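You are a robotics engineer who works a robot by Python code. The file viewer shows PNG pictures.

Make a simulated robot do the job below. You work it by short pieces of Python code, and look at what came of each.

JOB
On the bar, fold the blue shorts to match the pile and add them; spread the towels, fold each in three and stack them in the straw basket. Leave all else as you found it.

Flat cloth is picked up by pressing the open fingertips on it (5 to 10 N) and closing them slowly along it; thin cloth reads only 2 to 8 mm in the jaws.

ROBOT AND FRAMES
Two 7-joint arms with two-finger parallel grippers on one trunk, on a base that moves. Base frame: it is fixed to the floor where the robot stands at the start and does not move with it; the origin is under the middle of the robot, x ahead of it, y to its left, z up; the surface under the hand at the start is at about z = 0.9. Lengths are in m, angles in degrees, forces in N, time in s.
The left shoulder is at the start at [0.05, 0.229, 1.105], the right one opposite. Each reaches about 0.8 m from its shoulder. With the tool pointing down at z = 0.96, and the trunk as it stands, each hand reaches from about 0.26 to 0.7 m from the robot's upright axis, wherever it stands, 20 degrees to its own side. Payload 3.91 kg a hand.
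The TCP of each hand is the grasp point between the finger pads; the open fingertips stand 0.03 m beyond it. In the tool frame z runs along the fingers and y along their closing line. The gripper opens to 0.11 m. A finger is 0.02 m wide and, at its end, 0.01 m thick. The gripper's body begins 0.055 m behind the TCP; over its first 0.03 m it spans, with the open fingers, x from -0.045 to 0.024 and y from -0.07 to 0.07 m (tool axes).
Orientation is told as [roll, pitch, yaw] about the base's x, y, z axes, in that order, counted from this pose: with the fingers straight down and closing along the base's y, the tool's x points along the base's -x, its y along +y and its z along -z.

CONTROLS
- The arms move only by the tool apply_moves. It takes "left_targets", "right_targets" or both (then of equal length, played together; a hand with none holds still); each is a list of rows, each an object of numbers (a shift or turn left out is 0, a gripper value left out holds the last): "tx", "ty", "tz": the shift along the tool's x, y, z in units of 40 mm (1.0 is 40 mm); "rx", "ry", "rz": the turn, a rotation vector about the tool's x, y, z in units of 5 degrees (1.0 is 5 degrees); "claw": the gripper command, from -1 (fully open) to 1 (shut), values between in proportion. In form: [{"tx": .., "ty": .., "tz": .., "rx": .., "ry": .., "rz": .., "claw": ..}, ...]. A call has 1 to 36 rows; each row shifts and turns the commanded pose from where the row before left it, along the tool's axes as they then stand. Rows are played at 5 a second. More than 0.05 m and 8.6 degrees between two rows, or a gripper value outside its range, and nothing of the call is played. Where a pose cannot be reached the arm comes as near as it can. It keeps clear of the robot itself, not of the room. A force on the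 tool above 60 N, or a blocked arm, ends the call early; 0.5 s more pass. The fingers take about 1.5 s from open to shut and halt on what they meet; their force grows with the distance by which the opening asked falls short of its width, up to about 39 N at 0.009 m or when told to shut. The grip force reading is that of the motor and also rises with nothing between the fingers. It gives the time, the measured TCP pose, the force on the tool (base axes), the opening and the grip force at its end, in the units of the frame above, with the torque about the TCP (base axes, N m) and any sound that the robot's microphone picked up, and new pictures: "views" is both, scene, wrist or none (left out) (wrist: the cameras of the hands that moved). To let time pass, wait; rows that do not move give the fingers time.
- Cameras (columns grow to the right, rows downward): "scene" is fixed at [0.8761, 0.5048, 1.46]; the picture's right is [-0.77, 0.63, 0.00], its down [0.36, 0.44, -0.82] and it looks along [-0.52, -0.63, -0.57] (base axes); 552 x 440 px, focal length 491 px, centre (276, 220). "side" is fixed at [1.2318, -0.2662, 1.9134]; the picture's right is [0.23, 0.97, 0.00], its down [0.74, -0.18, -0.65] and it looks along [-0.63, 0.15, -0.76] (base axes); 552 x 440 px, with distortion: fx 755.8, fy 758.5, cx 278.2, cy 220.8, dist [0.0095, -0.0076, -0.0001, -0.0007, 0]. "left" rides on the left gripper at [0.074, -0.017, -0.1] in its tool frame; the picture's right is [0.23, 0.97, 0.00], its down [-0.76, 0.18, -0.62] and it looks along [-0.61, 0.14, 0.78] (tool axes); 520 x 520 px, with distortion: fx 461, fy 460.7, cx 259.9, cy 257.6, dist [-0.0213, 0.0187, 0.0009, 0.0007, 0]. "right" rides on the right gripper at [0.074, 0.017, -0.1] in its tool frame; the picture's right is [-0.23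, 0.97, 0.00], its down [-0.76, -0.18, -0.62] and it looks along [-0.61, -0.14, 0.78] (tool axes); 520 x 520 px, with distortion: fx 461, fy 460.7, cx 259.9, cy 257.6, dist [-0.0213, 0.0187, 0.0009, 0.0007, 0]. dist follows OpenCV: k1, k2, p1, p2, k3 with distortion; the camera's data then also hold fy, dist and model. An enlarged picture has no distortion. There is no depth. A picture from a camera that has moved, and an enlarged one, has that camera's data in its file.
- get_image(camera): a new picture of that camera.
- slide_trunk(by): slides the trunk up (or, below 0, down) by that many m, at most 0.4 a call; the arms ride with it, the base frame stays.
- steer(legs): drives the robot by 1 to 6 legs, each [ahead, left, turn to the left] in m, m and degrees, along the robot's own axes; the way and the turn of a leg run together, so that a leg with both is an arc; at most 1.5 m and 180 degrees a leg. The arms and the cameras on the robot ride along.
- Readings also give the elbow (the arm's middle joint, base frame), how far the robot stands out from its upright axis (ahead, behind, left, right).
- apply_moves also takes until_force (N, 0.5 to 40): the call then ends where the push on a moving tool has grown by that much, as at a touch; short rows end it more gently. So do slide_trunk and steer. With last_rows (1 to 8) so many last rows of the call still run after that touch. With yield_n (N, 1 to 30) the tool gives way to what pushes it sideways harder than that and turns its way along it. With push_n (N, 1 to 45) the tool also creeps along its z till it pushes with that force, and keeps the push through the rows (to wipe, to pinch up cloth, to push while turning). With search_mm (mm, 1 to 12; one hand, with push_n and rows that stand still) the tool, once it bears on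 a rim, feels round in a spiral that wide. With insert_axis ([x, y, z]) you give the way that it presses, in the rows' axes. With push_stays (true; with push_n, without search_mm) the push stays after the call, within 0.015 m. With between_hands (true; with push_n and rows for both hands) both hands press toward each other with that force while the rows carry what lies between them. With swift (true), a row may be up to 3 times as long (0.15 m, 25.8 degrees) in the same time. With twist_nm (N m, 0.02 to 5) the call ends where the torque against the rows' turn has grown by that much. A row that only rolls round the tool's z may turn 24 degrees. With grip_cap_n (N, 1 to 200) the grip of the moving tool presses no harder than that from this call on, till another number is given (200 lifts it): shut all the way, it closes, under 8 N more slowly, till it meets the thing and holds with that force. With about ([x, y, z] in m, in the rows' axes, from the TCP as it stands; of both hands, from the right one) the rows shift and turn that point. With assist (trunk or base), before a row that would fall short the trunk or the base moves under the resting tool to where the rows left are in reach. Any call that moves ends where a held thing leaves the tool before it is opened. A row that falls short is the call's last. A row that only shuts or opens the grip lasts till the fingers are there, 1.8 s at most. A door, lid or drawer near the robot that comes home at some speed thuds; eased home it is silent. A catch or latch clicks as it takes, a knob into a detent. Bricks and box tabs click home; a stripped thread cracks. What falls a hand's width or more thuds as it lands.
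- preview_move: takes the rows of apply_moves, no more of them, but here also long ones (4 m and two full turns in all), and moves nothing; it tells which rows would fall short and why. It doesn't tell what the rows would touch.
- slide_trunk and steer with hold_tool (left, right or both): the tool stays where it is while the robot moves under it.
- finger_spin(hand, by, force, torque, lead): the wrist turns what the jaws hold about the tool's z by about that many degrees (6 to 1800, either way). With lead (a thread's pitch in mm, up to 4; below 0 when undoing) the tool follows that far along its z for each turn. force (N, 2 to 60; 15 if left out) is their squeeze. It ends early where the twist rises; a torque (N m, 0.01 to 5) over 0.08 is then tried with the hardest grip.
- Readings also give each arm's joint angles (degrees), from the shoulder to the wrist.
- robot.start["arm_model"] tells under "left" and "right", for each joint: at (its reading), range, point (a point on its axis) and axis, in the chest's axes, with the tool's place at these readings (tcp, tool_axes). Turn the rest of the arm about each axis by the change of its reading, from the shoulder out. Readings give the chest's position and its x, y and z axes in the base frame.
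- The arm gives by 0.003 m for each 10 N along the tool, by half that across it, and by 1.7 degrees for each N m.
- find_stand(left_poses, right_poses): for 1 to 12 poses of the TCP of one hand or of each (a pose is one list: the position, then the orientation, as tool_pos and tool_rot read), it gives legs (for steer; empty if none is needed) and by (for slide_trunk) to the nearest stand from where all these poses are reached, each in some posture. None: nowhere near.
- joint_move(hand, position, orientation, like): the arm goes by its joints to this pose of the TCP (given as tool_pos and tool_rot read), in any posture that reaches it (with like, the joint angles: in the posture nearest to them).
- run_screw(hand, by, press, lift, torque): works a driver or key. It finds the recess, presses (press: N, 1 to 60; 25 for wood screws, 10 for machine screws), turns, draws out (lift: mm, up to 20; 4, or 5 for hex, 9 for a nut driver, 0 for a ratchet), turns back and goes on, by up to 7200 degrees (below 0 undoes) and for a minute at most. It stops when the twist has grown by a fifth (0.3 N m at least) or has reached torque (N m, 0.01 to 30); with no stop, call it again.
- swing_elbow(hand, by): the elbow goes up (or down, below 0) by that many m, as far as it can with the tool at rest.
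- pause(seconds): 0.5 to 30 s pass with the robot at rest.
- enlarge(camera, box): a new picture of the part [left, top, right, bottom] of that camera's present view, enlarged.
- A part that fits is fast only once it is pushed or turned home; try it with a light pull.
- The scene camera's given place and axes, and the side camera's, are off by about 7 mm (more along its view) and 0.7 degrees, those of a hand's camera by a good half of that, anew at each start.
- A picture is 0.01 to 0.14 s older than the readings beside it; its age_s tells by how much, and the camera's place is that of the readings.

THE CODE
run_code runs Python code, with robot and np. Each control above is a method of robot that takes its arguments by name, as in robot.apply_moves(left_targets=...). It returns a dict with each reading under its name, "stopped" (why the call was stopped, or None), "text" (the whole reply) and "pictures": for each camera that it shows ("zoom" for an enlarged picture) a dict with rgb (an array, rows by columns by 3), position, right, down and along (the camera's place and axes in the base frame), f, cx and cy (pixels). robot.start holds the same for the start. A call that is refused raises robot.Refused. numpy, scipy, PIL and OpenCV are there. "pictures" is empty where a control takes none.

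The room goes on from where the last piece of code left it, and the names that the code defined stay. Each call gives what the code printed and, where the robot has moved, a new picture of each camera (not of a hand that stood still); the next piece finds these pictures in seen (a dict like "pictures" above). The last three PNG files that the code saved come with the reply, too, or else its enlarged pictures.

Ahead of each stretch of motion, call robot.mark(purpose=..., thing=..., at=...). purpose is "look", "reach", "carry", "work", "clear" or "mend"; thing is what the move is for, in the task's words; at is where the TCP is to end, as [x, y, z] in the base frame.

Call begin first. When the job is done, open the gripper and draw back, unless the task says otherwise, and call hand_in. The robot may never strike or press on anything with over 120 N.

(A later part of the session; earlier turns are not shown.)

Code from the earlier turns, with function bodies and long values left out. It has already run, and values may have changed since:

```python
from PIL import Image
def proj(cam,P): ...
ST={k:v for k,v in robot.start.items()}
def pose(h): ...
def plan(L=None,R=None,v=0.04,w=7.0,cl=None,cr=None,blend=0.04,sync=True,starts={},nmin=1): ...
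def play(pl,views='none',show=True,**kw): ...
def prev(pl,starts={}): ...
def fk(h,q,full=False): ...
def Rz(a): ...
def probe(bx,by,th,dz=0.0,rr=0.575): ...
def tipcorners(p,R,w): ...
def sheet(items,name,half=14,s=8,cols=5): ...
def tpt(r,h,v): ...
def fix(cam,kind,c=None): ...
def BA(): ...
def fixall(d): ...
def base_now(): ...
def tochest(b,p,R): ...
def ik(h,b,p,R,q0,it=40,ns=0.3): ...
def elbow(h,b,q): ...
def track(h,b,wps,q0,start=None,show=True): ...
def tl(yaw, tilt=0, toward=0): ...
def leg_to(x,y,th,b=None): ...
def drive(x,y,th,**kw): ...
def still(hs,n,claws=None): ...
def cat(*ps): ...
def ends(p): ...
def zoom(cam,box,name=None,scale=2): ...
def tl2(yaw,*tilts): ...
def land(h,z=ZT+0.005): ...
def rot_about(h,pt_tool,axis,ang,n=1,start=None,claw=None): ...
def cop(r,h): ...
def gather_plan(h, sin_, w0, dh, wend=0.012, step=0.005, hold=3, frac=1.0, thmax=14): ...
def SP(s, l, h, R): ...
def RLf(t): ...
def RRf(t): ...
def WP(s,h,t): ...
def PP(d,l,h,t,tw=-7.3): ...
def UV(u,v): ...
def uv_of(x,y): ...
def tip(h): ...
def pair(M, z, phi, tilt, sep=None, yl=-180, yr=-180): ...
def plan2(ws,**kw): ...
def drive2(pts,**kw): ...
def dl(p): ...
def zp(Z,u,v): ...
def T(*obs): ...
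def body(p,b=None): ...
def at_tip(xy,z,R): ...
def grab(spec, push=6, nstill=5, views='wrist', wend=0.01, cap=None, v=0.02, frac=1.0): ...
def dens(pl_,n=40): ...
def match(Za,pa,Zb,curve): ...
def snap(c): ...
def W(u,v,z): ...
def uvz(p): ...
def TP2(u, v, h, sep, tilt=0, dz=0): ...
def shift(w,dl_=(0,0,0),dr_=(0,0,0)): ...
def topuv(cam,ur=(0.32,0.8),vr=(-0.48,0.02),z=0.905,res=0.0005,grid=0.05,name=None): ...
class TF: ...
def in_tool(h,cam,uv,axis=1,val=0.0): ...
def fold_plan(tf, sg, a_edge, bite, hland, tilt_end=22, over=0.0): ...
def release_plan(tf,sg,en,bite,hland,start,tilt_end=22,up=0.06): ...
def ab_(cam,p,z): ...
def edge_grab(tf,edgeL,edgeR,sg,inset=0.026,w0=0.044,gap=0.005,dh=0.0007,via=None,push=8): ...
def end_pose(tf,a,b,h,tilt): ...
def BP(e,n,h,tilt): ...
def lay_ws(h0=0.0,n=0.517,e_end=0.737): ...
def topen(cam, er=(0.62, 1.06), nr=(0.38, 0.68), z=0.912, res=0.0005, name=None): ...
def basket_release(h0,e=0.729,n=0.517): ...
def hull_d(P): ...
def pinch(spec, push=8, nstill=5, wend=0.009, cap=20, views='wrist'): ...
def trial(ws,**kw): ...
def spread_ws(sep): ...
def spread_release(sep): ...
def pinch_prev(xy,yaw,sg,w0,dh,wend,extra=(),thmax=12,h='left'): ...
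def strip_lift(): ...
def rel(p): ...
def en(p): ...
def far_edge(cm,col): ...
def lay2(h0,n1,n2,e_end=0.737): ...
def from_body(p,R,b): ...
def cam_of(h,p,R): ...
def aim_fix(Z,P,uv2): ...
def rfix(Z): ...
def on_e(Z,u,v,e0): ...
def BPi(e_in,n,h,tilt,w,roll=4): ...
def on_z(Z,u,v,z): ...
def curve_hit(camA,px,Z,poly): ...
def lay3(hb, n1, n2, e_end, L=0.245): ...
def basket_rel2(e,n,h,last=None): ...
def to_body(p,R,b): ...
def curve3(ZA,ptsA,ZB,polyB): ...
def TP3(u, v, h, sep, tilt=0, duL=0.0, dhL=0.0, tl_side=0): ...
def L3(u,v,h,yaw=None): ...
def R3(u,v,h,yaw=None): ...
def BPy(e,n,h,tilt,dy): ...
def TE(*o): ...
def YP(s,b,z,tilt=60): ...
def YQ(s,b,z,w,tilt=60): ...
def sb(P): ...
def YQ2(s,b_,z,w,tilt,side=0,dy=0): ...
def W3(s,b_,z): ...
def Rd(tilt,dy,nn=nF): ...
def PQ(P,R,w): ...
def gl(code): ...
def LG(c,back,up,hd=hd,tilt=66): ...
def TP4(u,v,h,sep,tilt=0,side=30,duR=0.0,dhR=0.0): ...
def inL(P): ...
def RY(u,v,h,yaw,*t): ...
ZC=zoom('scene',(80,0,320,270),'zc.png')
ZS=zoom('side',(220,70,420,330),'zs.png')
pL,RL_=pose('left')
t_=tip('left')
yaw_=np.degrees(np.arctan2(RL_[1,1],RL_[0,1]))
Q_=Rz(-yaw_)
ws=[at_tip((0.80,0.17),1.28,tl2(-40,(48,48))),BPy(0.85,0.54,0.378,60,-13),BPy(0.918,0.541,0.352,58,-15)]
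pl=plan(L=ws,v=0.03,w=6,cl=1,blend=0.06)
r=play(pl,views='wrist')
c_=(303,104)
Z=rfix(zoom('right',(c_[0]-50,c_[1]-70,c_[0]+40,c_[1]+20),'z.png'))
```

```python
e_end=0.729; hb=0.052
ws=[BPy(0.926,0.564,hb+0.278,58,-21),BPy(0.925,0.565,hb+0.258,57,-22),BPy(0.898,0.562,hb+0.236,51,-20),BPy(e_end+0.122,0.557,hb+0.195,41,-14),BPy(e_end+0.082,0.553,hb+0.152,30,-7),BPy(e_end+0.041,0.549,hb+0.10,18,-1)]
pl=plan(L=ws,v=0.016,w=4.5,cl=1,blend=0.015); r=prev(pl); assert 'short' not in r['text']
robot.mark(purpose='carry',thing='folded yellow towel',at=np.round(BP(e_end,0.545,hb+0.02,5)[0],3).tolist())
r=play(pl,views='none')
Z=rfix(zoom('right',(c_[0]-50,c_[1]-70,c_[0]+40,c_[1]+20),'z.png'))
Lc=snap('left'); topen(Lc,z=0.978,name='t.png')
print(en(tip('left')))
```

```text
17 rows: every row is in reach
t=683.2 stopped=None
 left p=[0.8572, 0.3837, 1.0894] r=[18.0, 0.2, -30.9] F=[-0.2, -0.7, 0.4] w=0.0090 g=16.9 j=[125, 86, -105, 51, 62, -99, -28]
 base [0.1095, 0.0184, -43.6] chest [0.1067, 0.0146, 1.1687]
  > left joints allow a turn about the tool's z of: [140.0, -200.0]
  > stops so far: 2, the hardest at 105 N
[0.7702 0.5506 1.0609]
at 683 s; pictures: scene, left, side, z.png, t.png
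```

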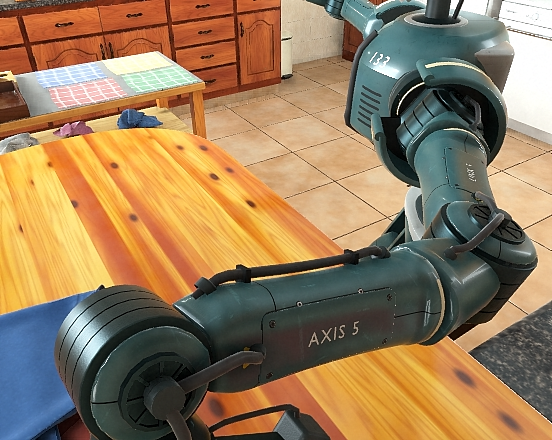

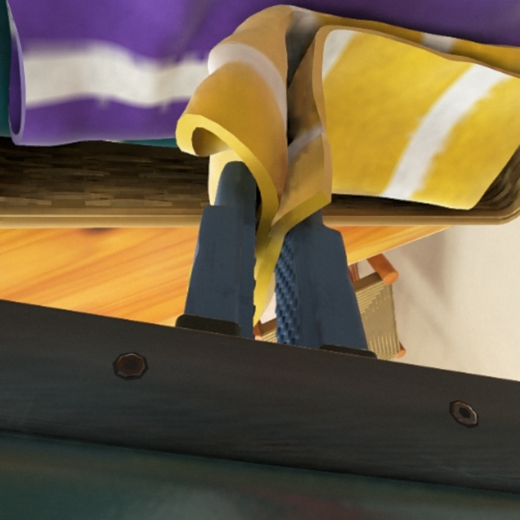

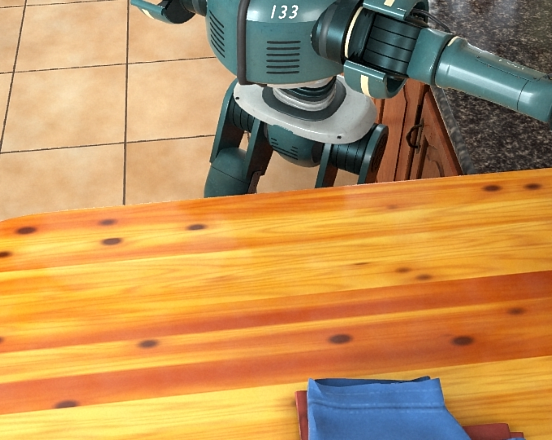

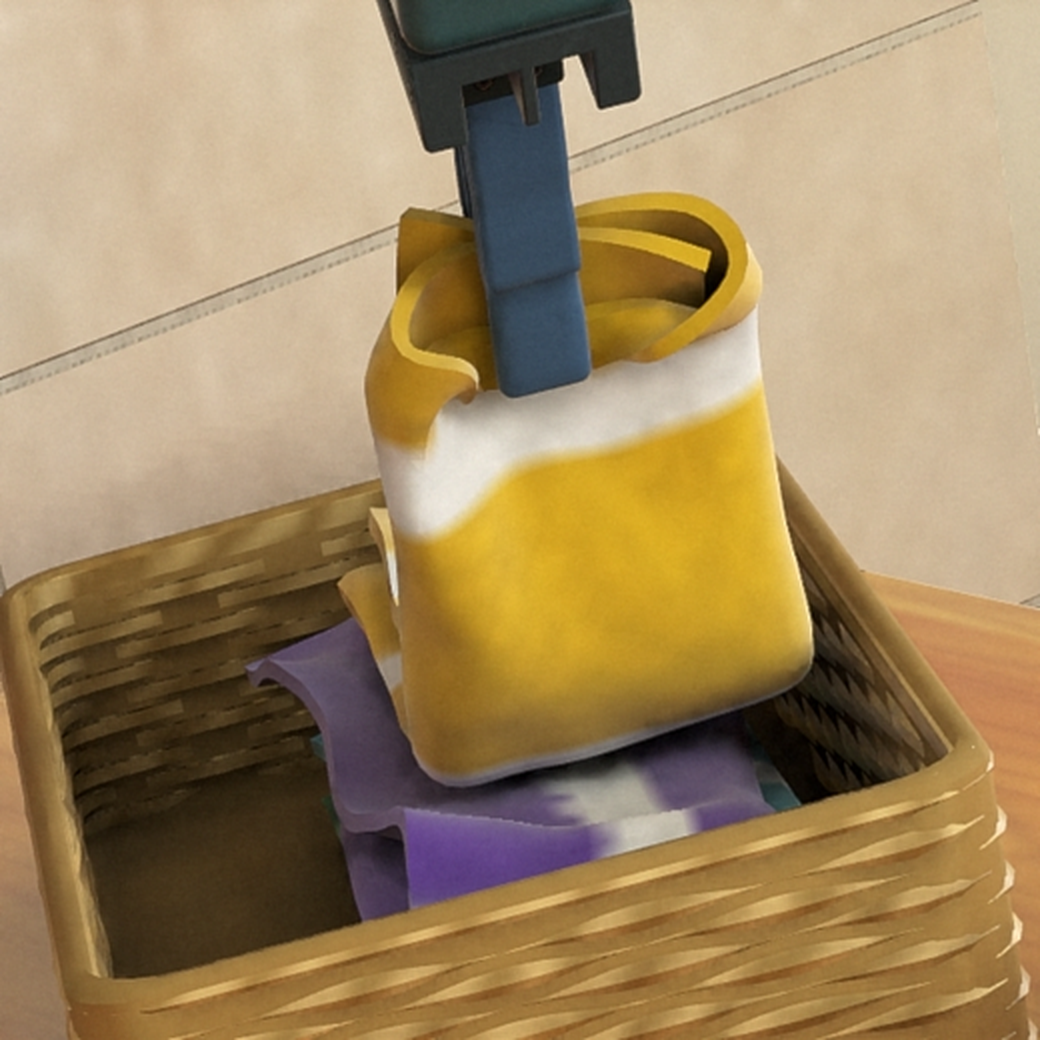

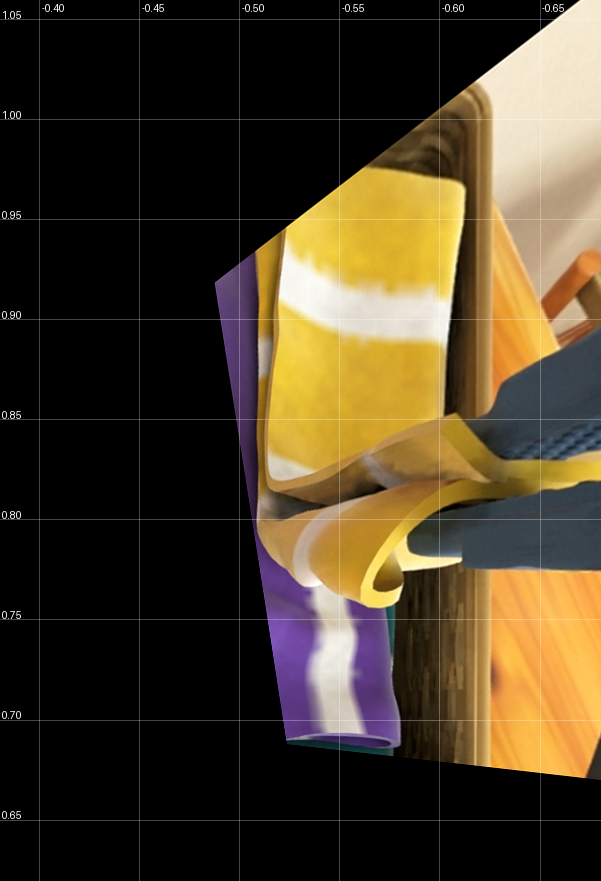

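```python
ws=[BP(e_end+0.012,0.545,hb+0.05,9),BP(e_end+0.001,0.543,hb+0.021,5)]
pl=plan(L=ws,v=0.014,w=4.5,cl=1,blend=0.015); r=prev(pl); assert 'short' not in r['text']
r=play(pl,views='none')
Z=rfix(zoom('right',(c_[0]-50,c_[1]-70,c_[0]+40,c_[1]+20),'z.png'))
Lc=snap('left'); Image.fromarray(Lc['rgb']).resize((1040,1040),Image.LANCZOS).save('l.png')
print(en(tip('left')))
```

```text
8 rows: every row is in reach
t=685.1 stopped=None
 left p=[0.8336, 0.3584, 1.0109] r=[5.1, -0.5, -29.9] F=[0.0, -0.6, 0.7] w=0.0090 g=16.3 j=[116, 91, -108, 55, 80, -94, -23]
 base [0.1095, 0.0184, -43.6] chest [0.1066, 0.0147, 1.1687]
  > left joints allow a turn about the tool's z of: [140.0, -190.0]
  > stops so far: 2, the hardest at 105 N
[0.7299 0.543  0.981 ]
at 685 s; pictures: scene, left, side, z.png, l.png
```

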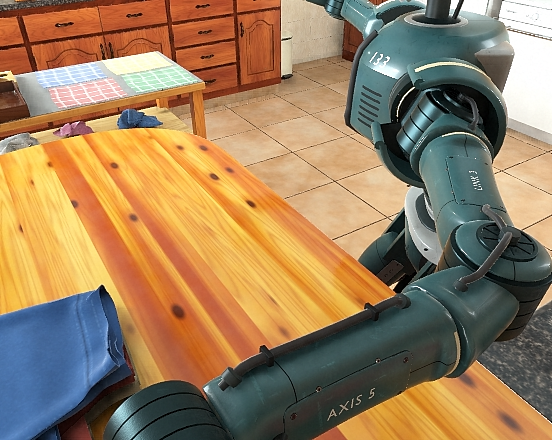

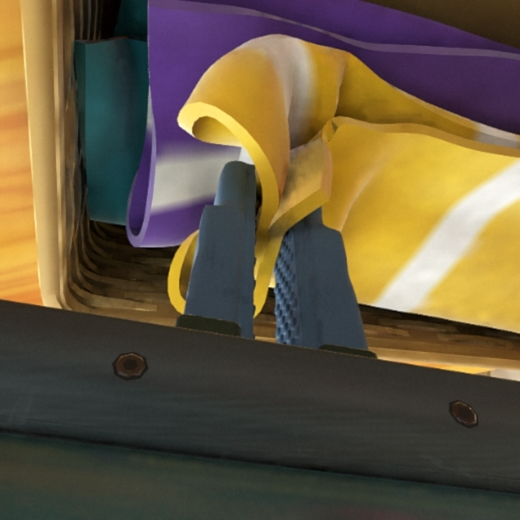

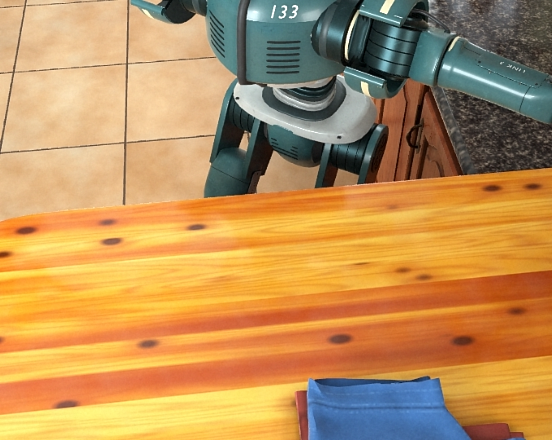

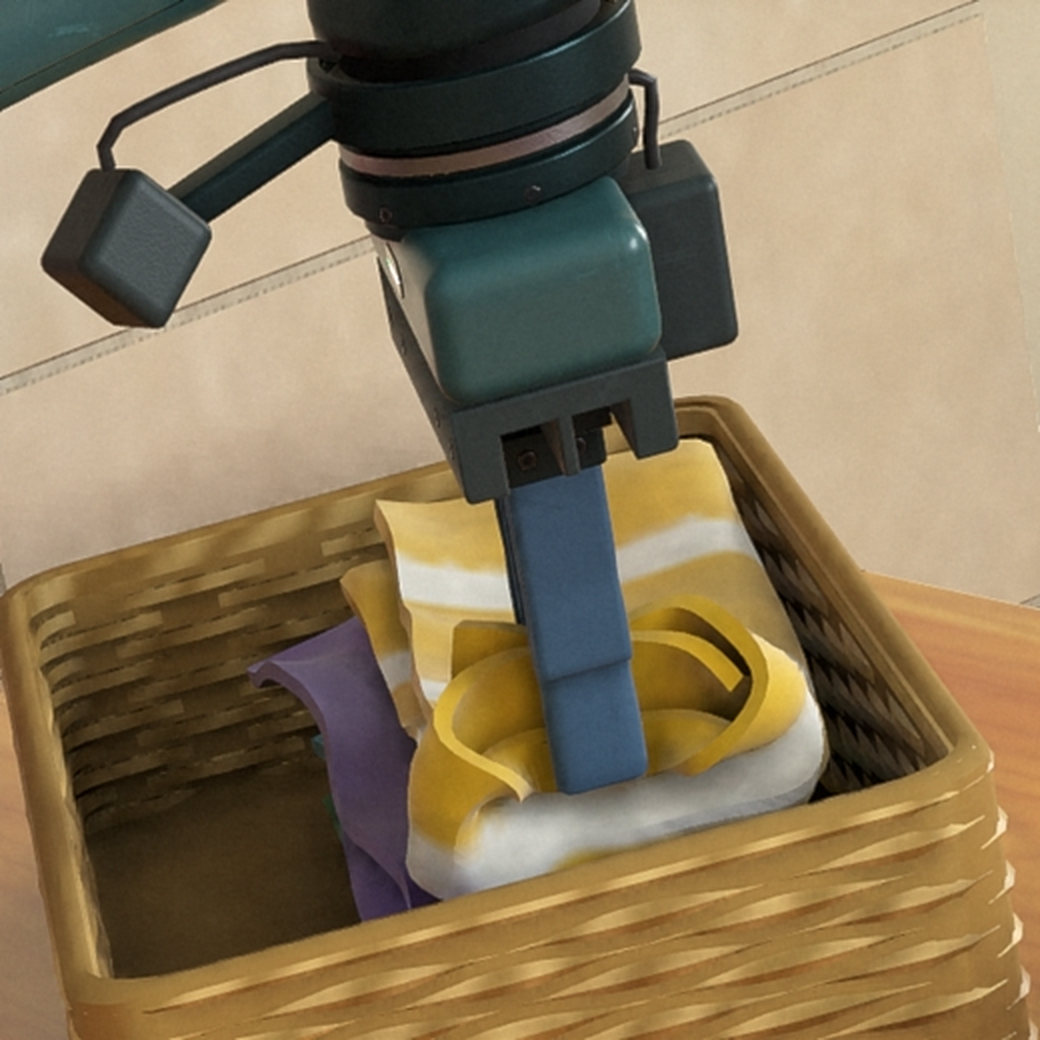

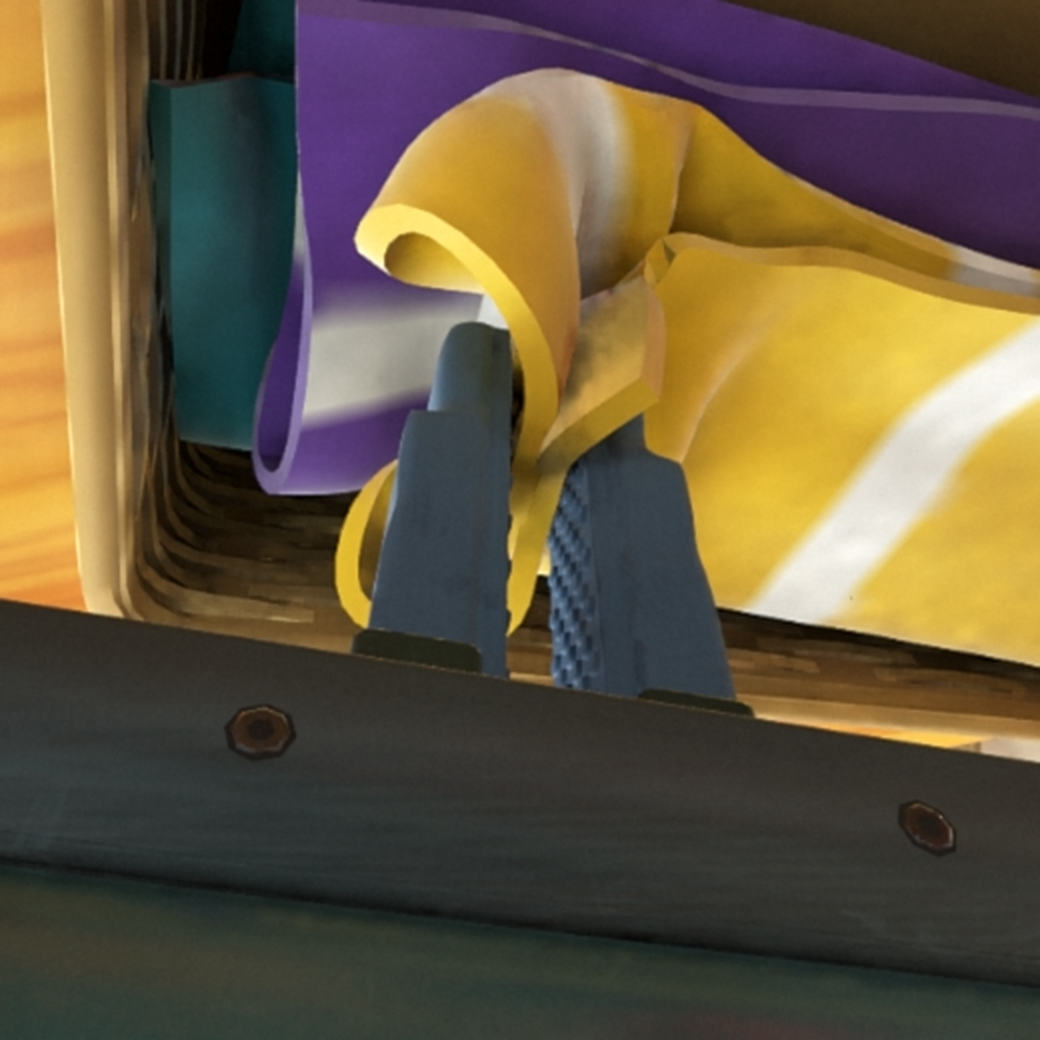

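```python
pl=basket_rel2(0.730,0.542,hb+0.021,last=BP(0.74,0.49,0.25,22)); r=prev(pl); assert 'short' not in r['text']
robot.mark(purpose='clear',thing='folded yellow towel',at=np.round(BP(0.74,0.49,0.25,22)[0],3).tolist())
r=play(pl,views='none')
Z=rfix(zoom('right',(c_[0]-50,c_[1]-60,c_[0]+40,c_[1]+30),'z.png'))
Lc=snap('left'); Image.fromarray(Lc['rgb']).resize((1040,1040),Image.LANCZOS).save('l.png'); topen(Lc,z=0.975,name='t.png')
print(en(tip('left')))
```

```text
13 rows: every row is in reach
t=691.5 stopped=None
 left p=[0.7896, 0.3864, 1.1866] r=[21.6, 0.4, -29.9] F=[-0.1, -0.8, 0.5] w=0.0259 g=0.0 j=[30, 110, -18, 68, 80, -103, -20]
 base [0.1095, 0.0183, -43.6] chest [0.1068, 0.0153, 1.167]
  > left joints allow a turn about the tool's z of: [150.0, -190.0]
  > stops so far: 2, the hardest at 105 N
[0.7405 0.4904 1.1587]
at 692 s; pictures: scene, left, side, z.png, l.png, t.png
```

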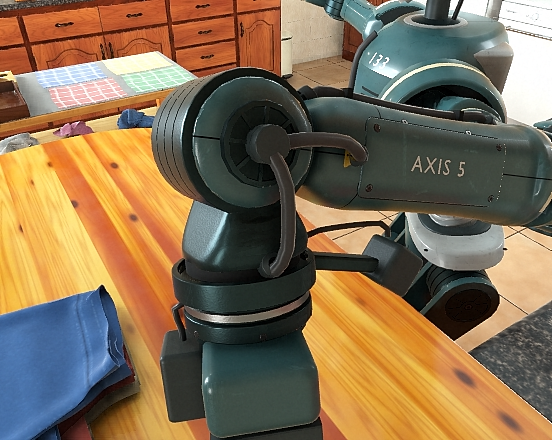

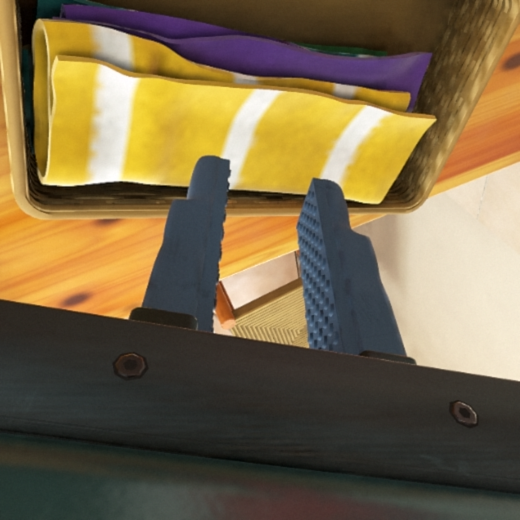

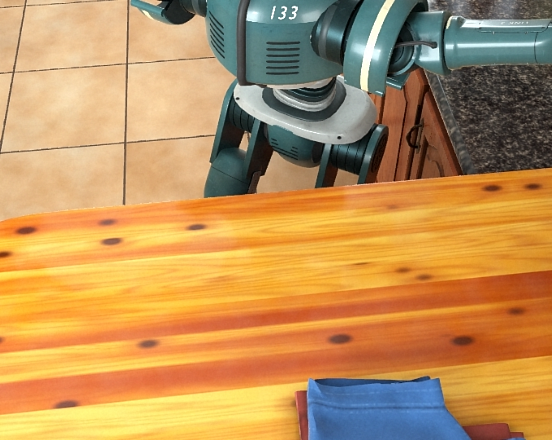

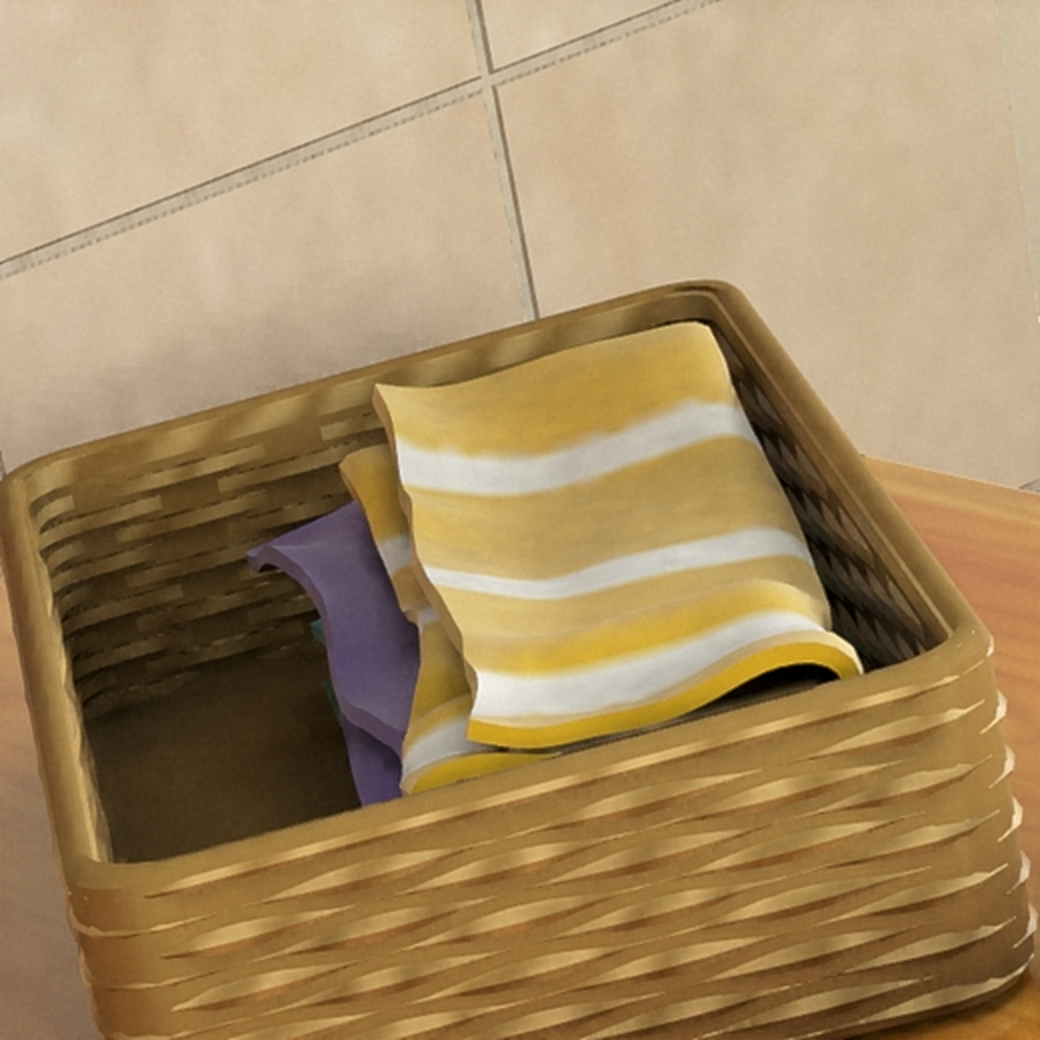

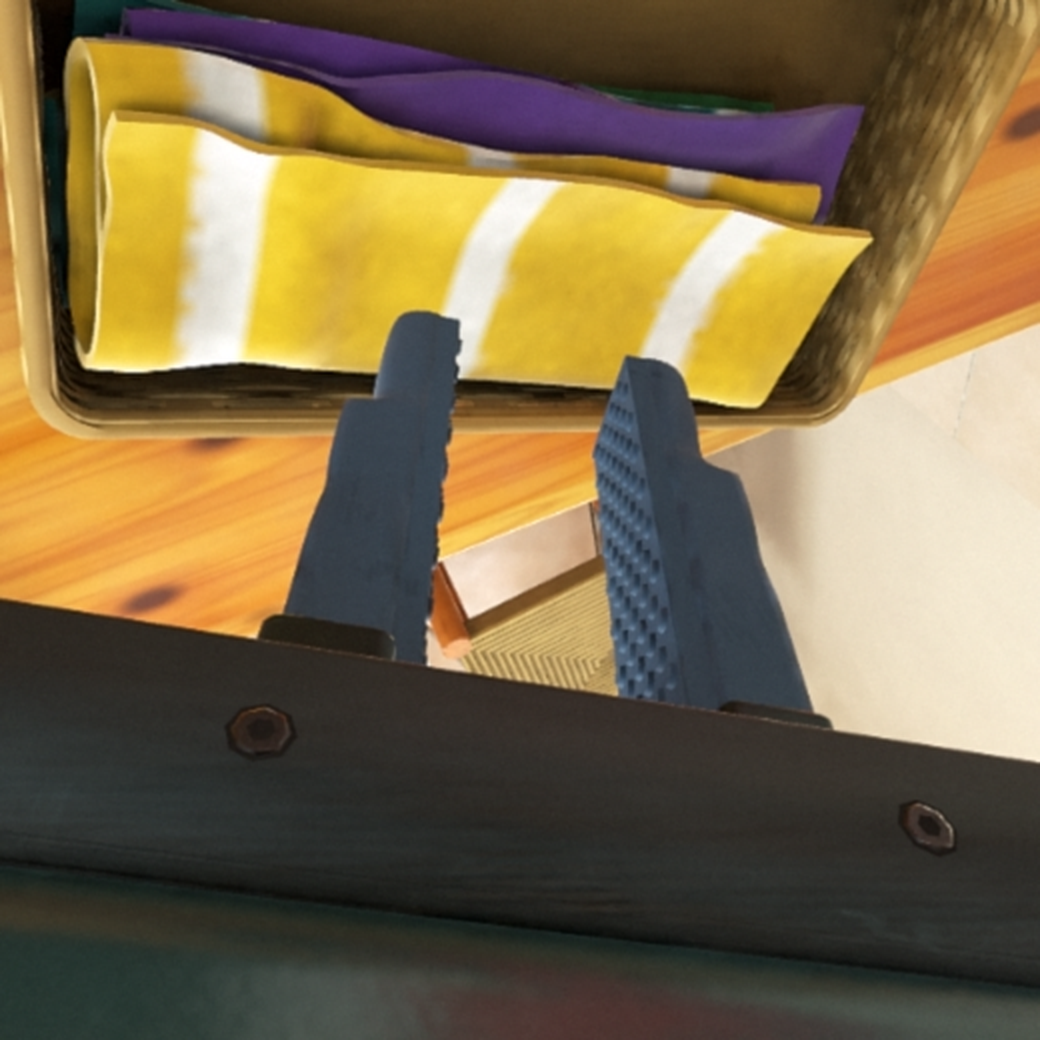

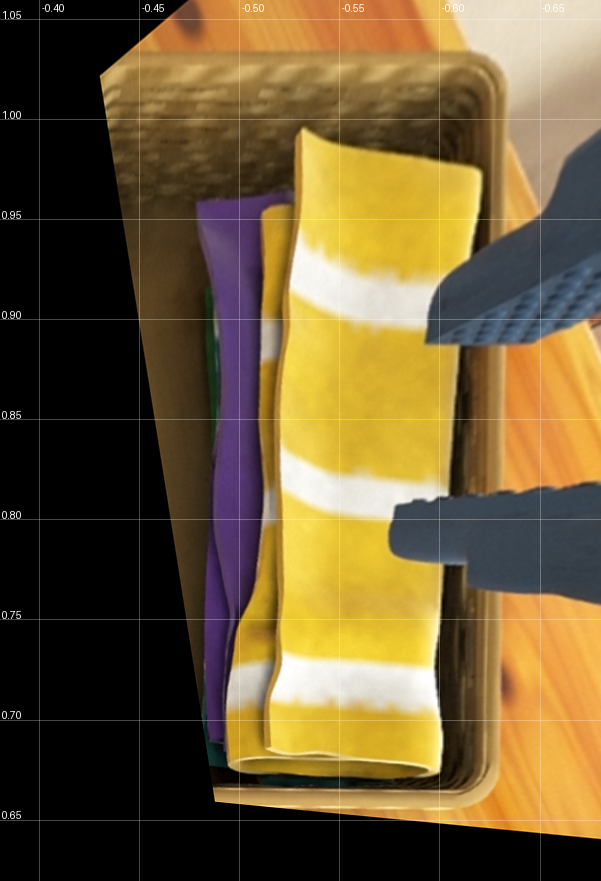

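```python
Zl=zoom('left',(0,0,260,230),'zl.png'); Zl2=zoom('left',(240,10,470,230),'zl2.png')
print('yellow flap far corner',TE(zp(Z,378,385),(Lc,(436,118))))
print('yellow fold1 far',TE(zp(Z,342,462),(Lc,(410,93))))
print('yellow far right',TE(zp(Z,708,325),(Lc,(381,202))))
print('yellow flap near corner',TE(zp(Z,470,725),(Lc,(57,58))))
print('yellow near right',TE(zp(Z,860,665),(Lc,(42,182))))
print('purple far corner',TE(zp(Z,248,556),(Lc,(432,53))))
print('elbow',ST.get('left_elbow'))
END=at_tip((0.64,0.12),1.25,tl2(-20,(12,45)))
pl=plan(L=[END],v=0.035,cl=-1); r=prev(pl)
b=base_now(); q0=np.array(ST['left_joint angles'],float)
qE,e_,a_=ik('left',b,*END,[140,55,-110,85,110,-110,40]); print(np.round(qE),e_,a_)
for f in np.linspace(0,1,7):
    q=q0+(qE-q0)*f; P,RT=fk('left',q); P=Rz(b[2])@P+[b[0],b[1],b[3]]
    print(np.round(P,3),np.round(elbow('left',b,q),2))
```

```text
yellow flap far corner (array([0.9842, 0.5275, 0.9861]), np.float64(1.7))
yellow fold1 far (array([0.9531, 0.512 , 0.9773]), np.float64(1.7))
yellow far right (array([0.9694, 0.6152, 0.9832]), np.float64(1.4))
yellow flap near corner (array([0.6859, 0.5111, 0.9865]), np.float64(0.8))
yellow near right (array([0.6742, 0.596 , 0.9812]), np.float64(1.3))
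purple far corner (array([0.9815, 0.4842, 0.9521]), np.float64(1.4))
elbow [0.4781, 0.3821, 1.263]
11 rows: every row is in reach
[ 168.   58. -140.   94.  113. -113.   44.] 0.055544015906021246 1.6179281397411291
[0.793 0.389 1.187] [0.48 0.39 1.26]
[0.786 0.337 1.108] [0.49 0.39 1.21]
[0.781 0.242 1.077] [0.52 0.37 1.18]
[0.766 0.144 1.095] [0.55 0.34 1.18]
[0.736 0.075 1.144] [0.57 0.31 1.22]
[0.699 0.05  1.204] [0.56 0.29 1.27]
[0.663 0.071 1.261] [0.52 0.3  1.33]
at 692 s; pictures: scene, side, zl.png, zl2.png
```

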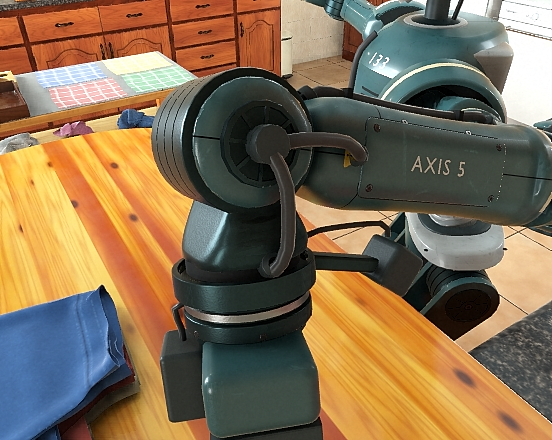

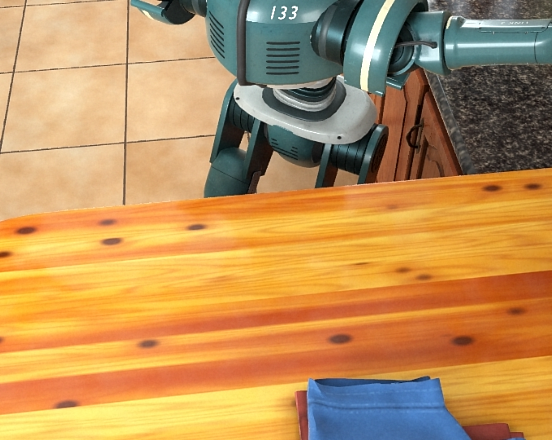

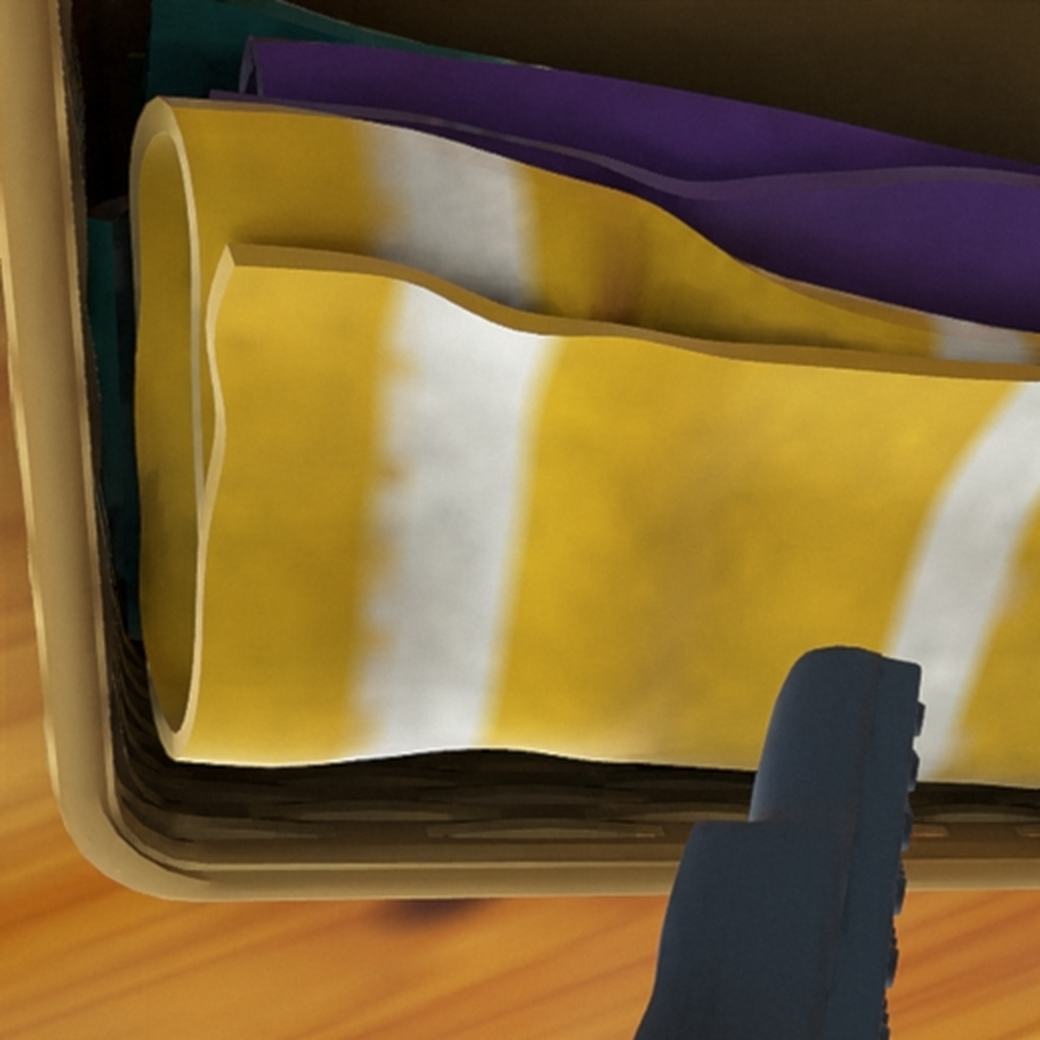

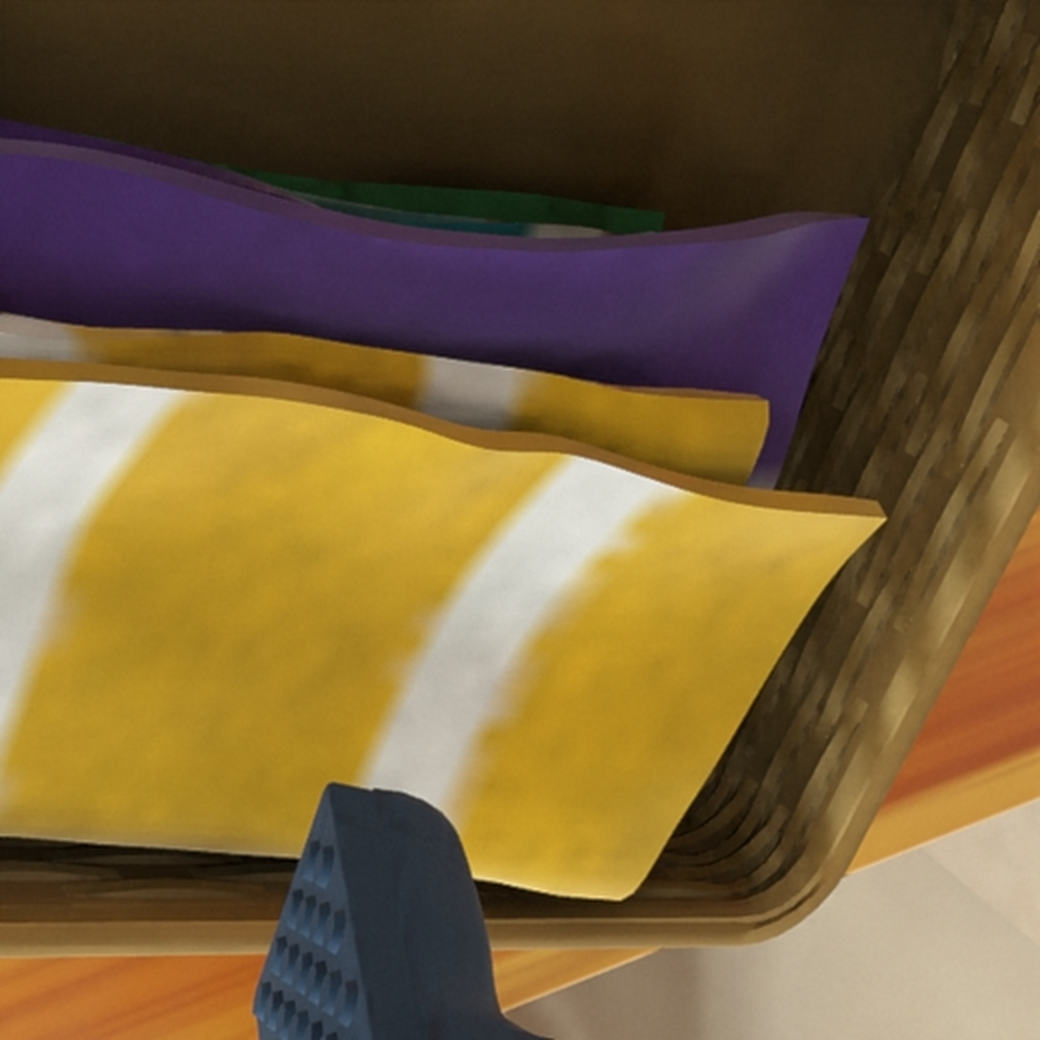

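```python
END=at_tip((0.62,0.12),1.21,tl2(-22,(14,45)))
pl=plan(L=[END],v=0.035,cl=-1); pl['right']=[(*pose('right'),-1)]*len(pl['left'])
r=prev(pl); assert 'short' not in r['text']
robot.mark(purpose='clear',thing='towels in the straw basket',at=np.round(END[0],3).tolist())
r=play(pl,views='both')
Lc=snap('left'); Image.fromarray(Lc['rgb']).resize((1040,1040),Image.LANCZOS).save('l.png')
Rc=snap('right'); q_=proj(Rc,np.array([0.88,0.0,0.94]))[0]; print(q_)
Za=zoom('right',(350,60,520,210),'za.png')
Zb=zoom('right',(140,10,350,180),'zb.png')
```

```text
11 rows: every row is in reach
t=694.3 stopped=None
 left p=[0.6142, 0.115, 1.237] r=[13.1, -5.4, -22.8] F=[-0.2, -0.8, 0.7] w=0.1101 g=0.0 j=[16, 133, 6, 110, 124, -100, 38]
 right p=[0.1658, -0.5345, 1.29] r=[179.1, 87.0, 54.0] F=[1.8, 0.1, -0.8] w=0.1101 g=0.0 j=[106, 72, -89, 70, 5, 99, -73]
 base [0.1095, 0.0184, -43.6] chest [0.1068, 0.0148, 1.1665]
  > left joints allow a turn about the tool's z of: [210.0, -140.0]
  > right joints allow a turn about the tool's z of: [260.0, -100.0]
  > stops so far: 2, the hardest at 105 N
[432.81188609 133.20710364]
at 694 s; pictures: scene, right, left, side, l.png, za.png, zb.png
```

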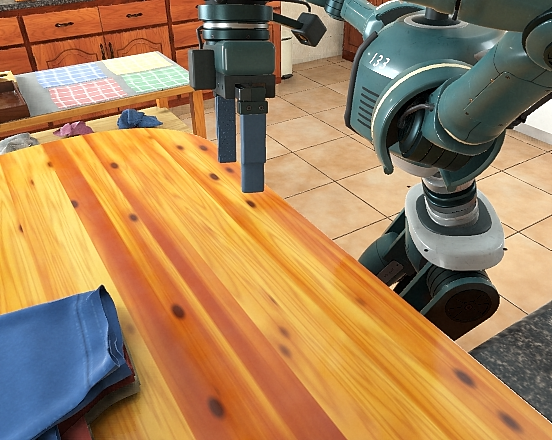

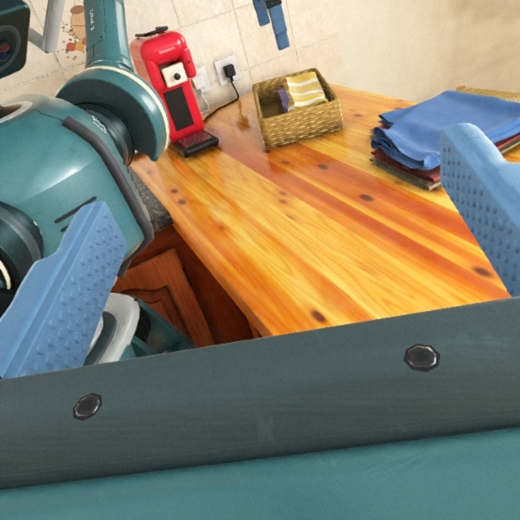

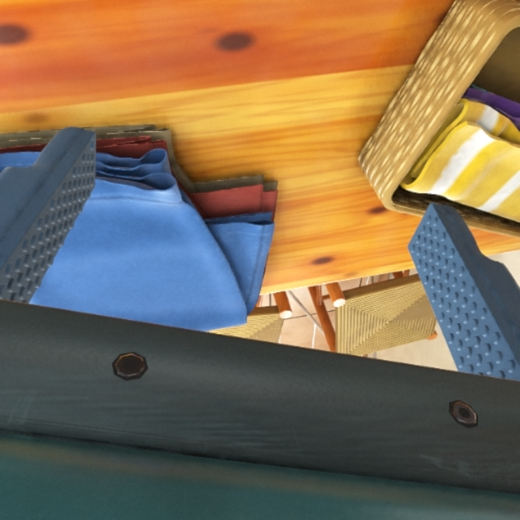

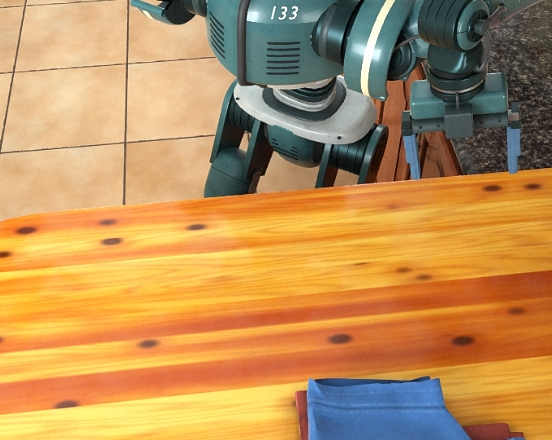

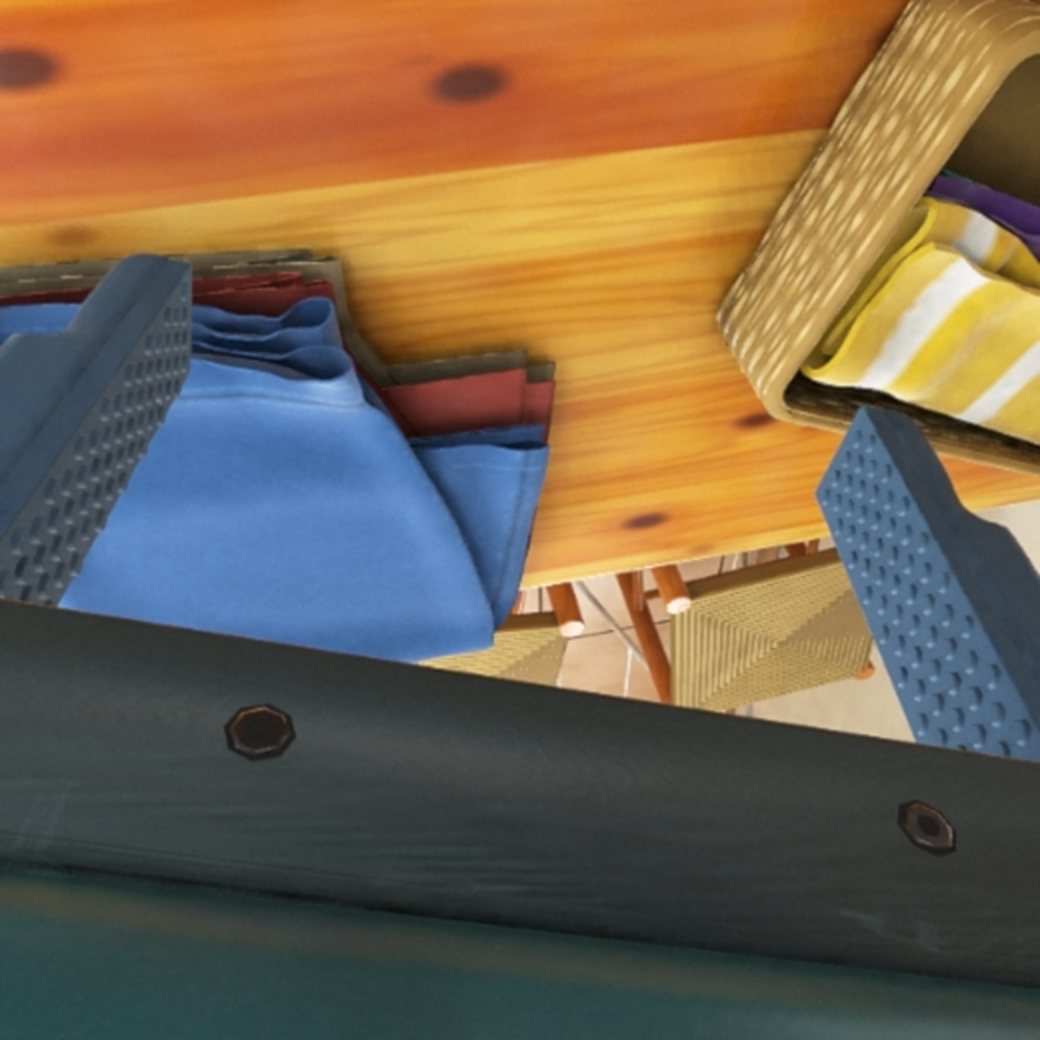

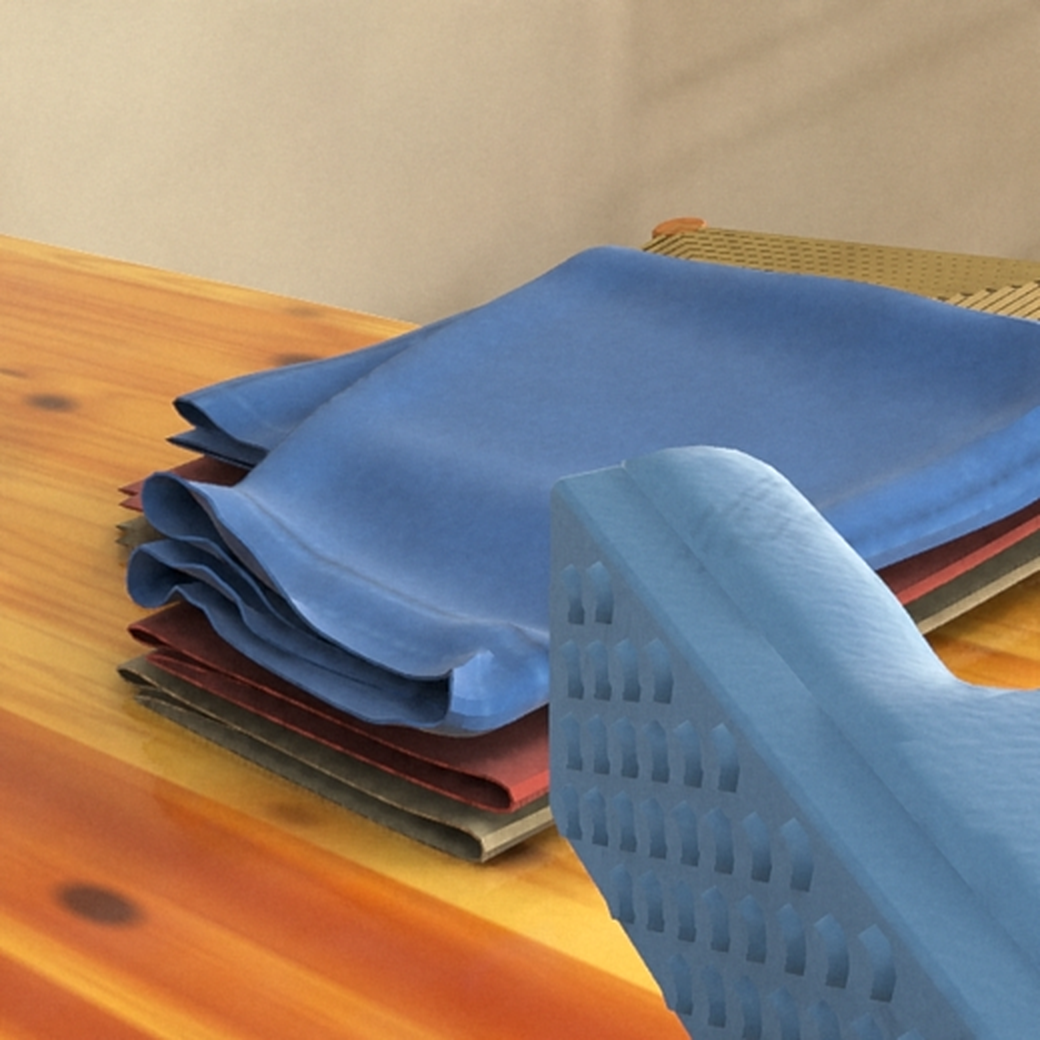

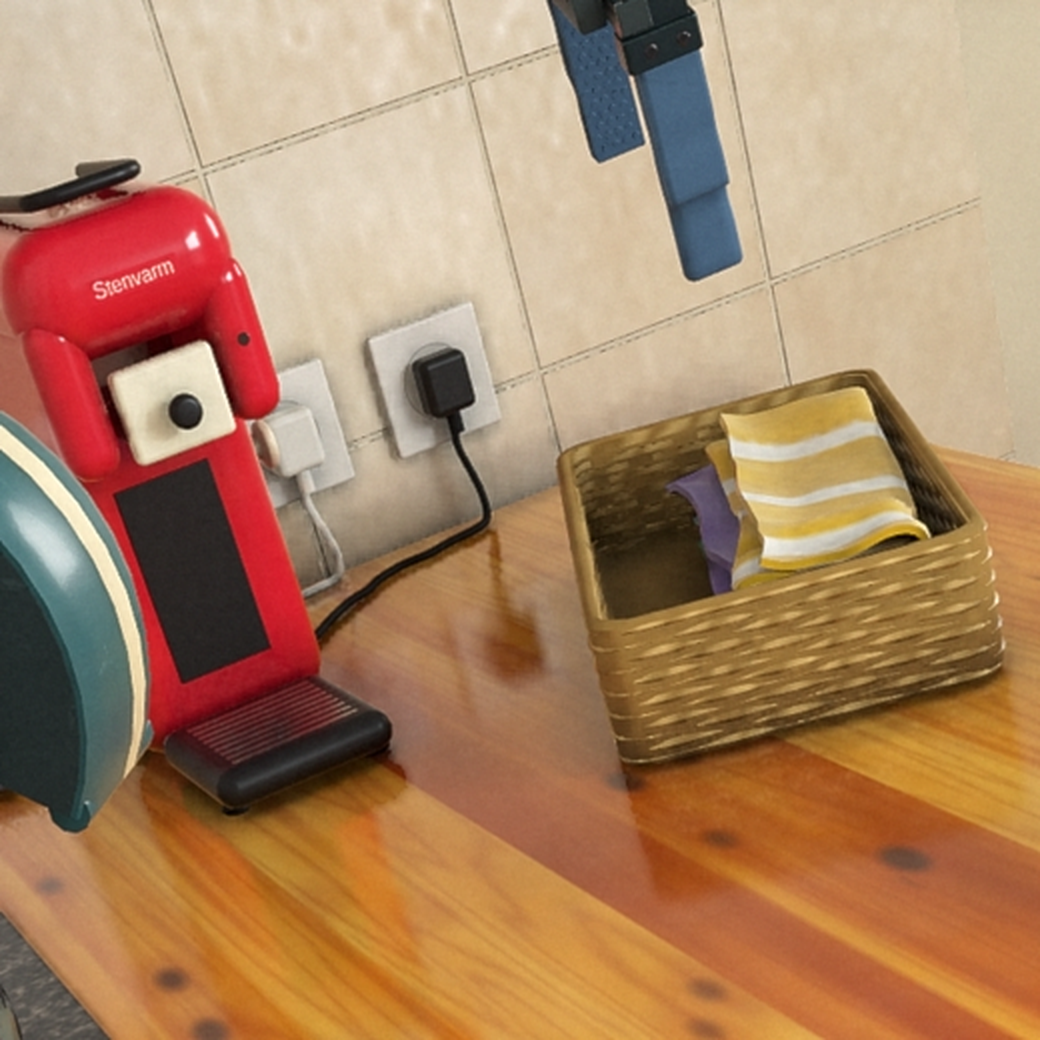

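```python
P_=robot.start['pictures']
now={k:snap(k)['rgb'] for k in('scene','side')}
im=np.vstack([np.hstack([P_['scene']['rgb'],now['scene']]),np.hstack([P_['side']['rgb'],now['side']])])
Image.fromarray(im).save('cmp.png')
```

```text
at 694 s; pictures: cmp.png
```

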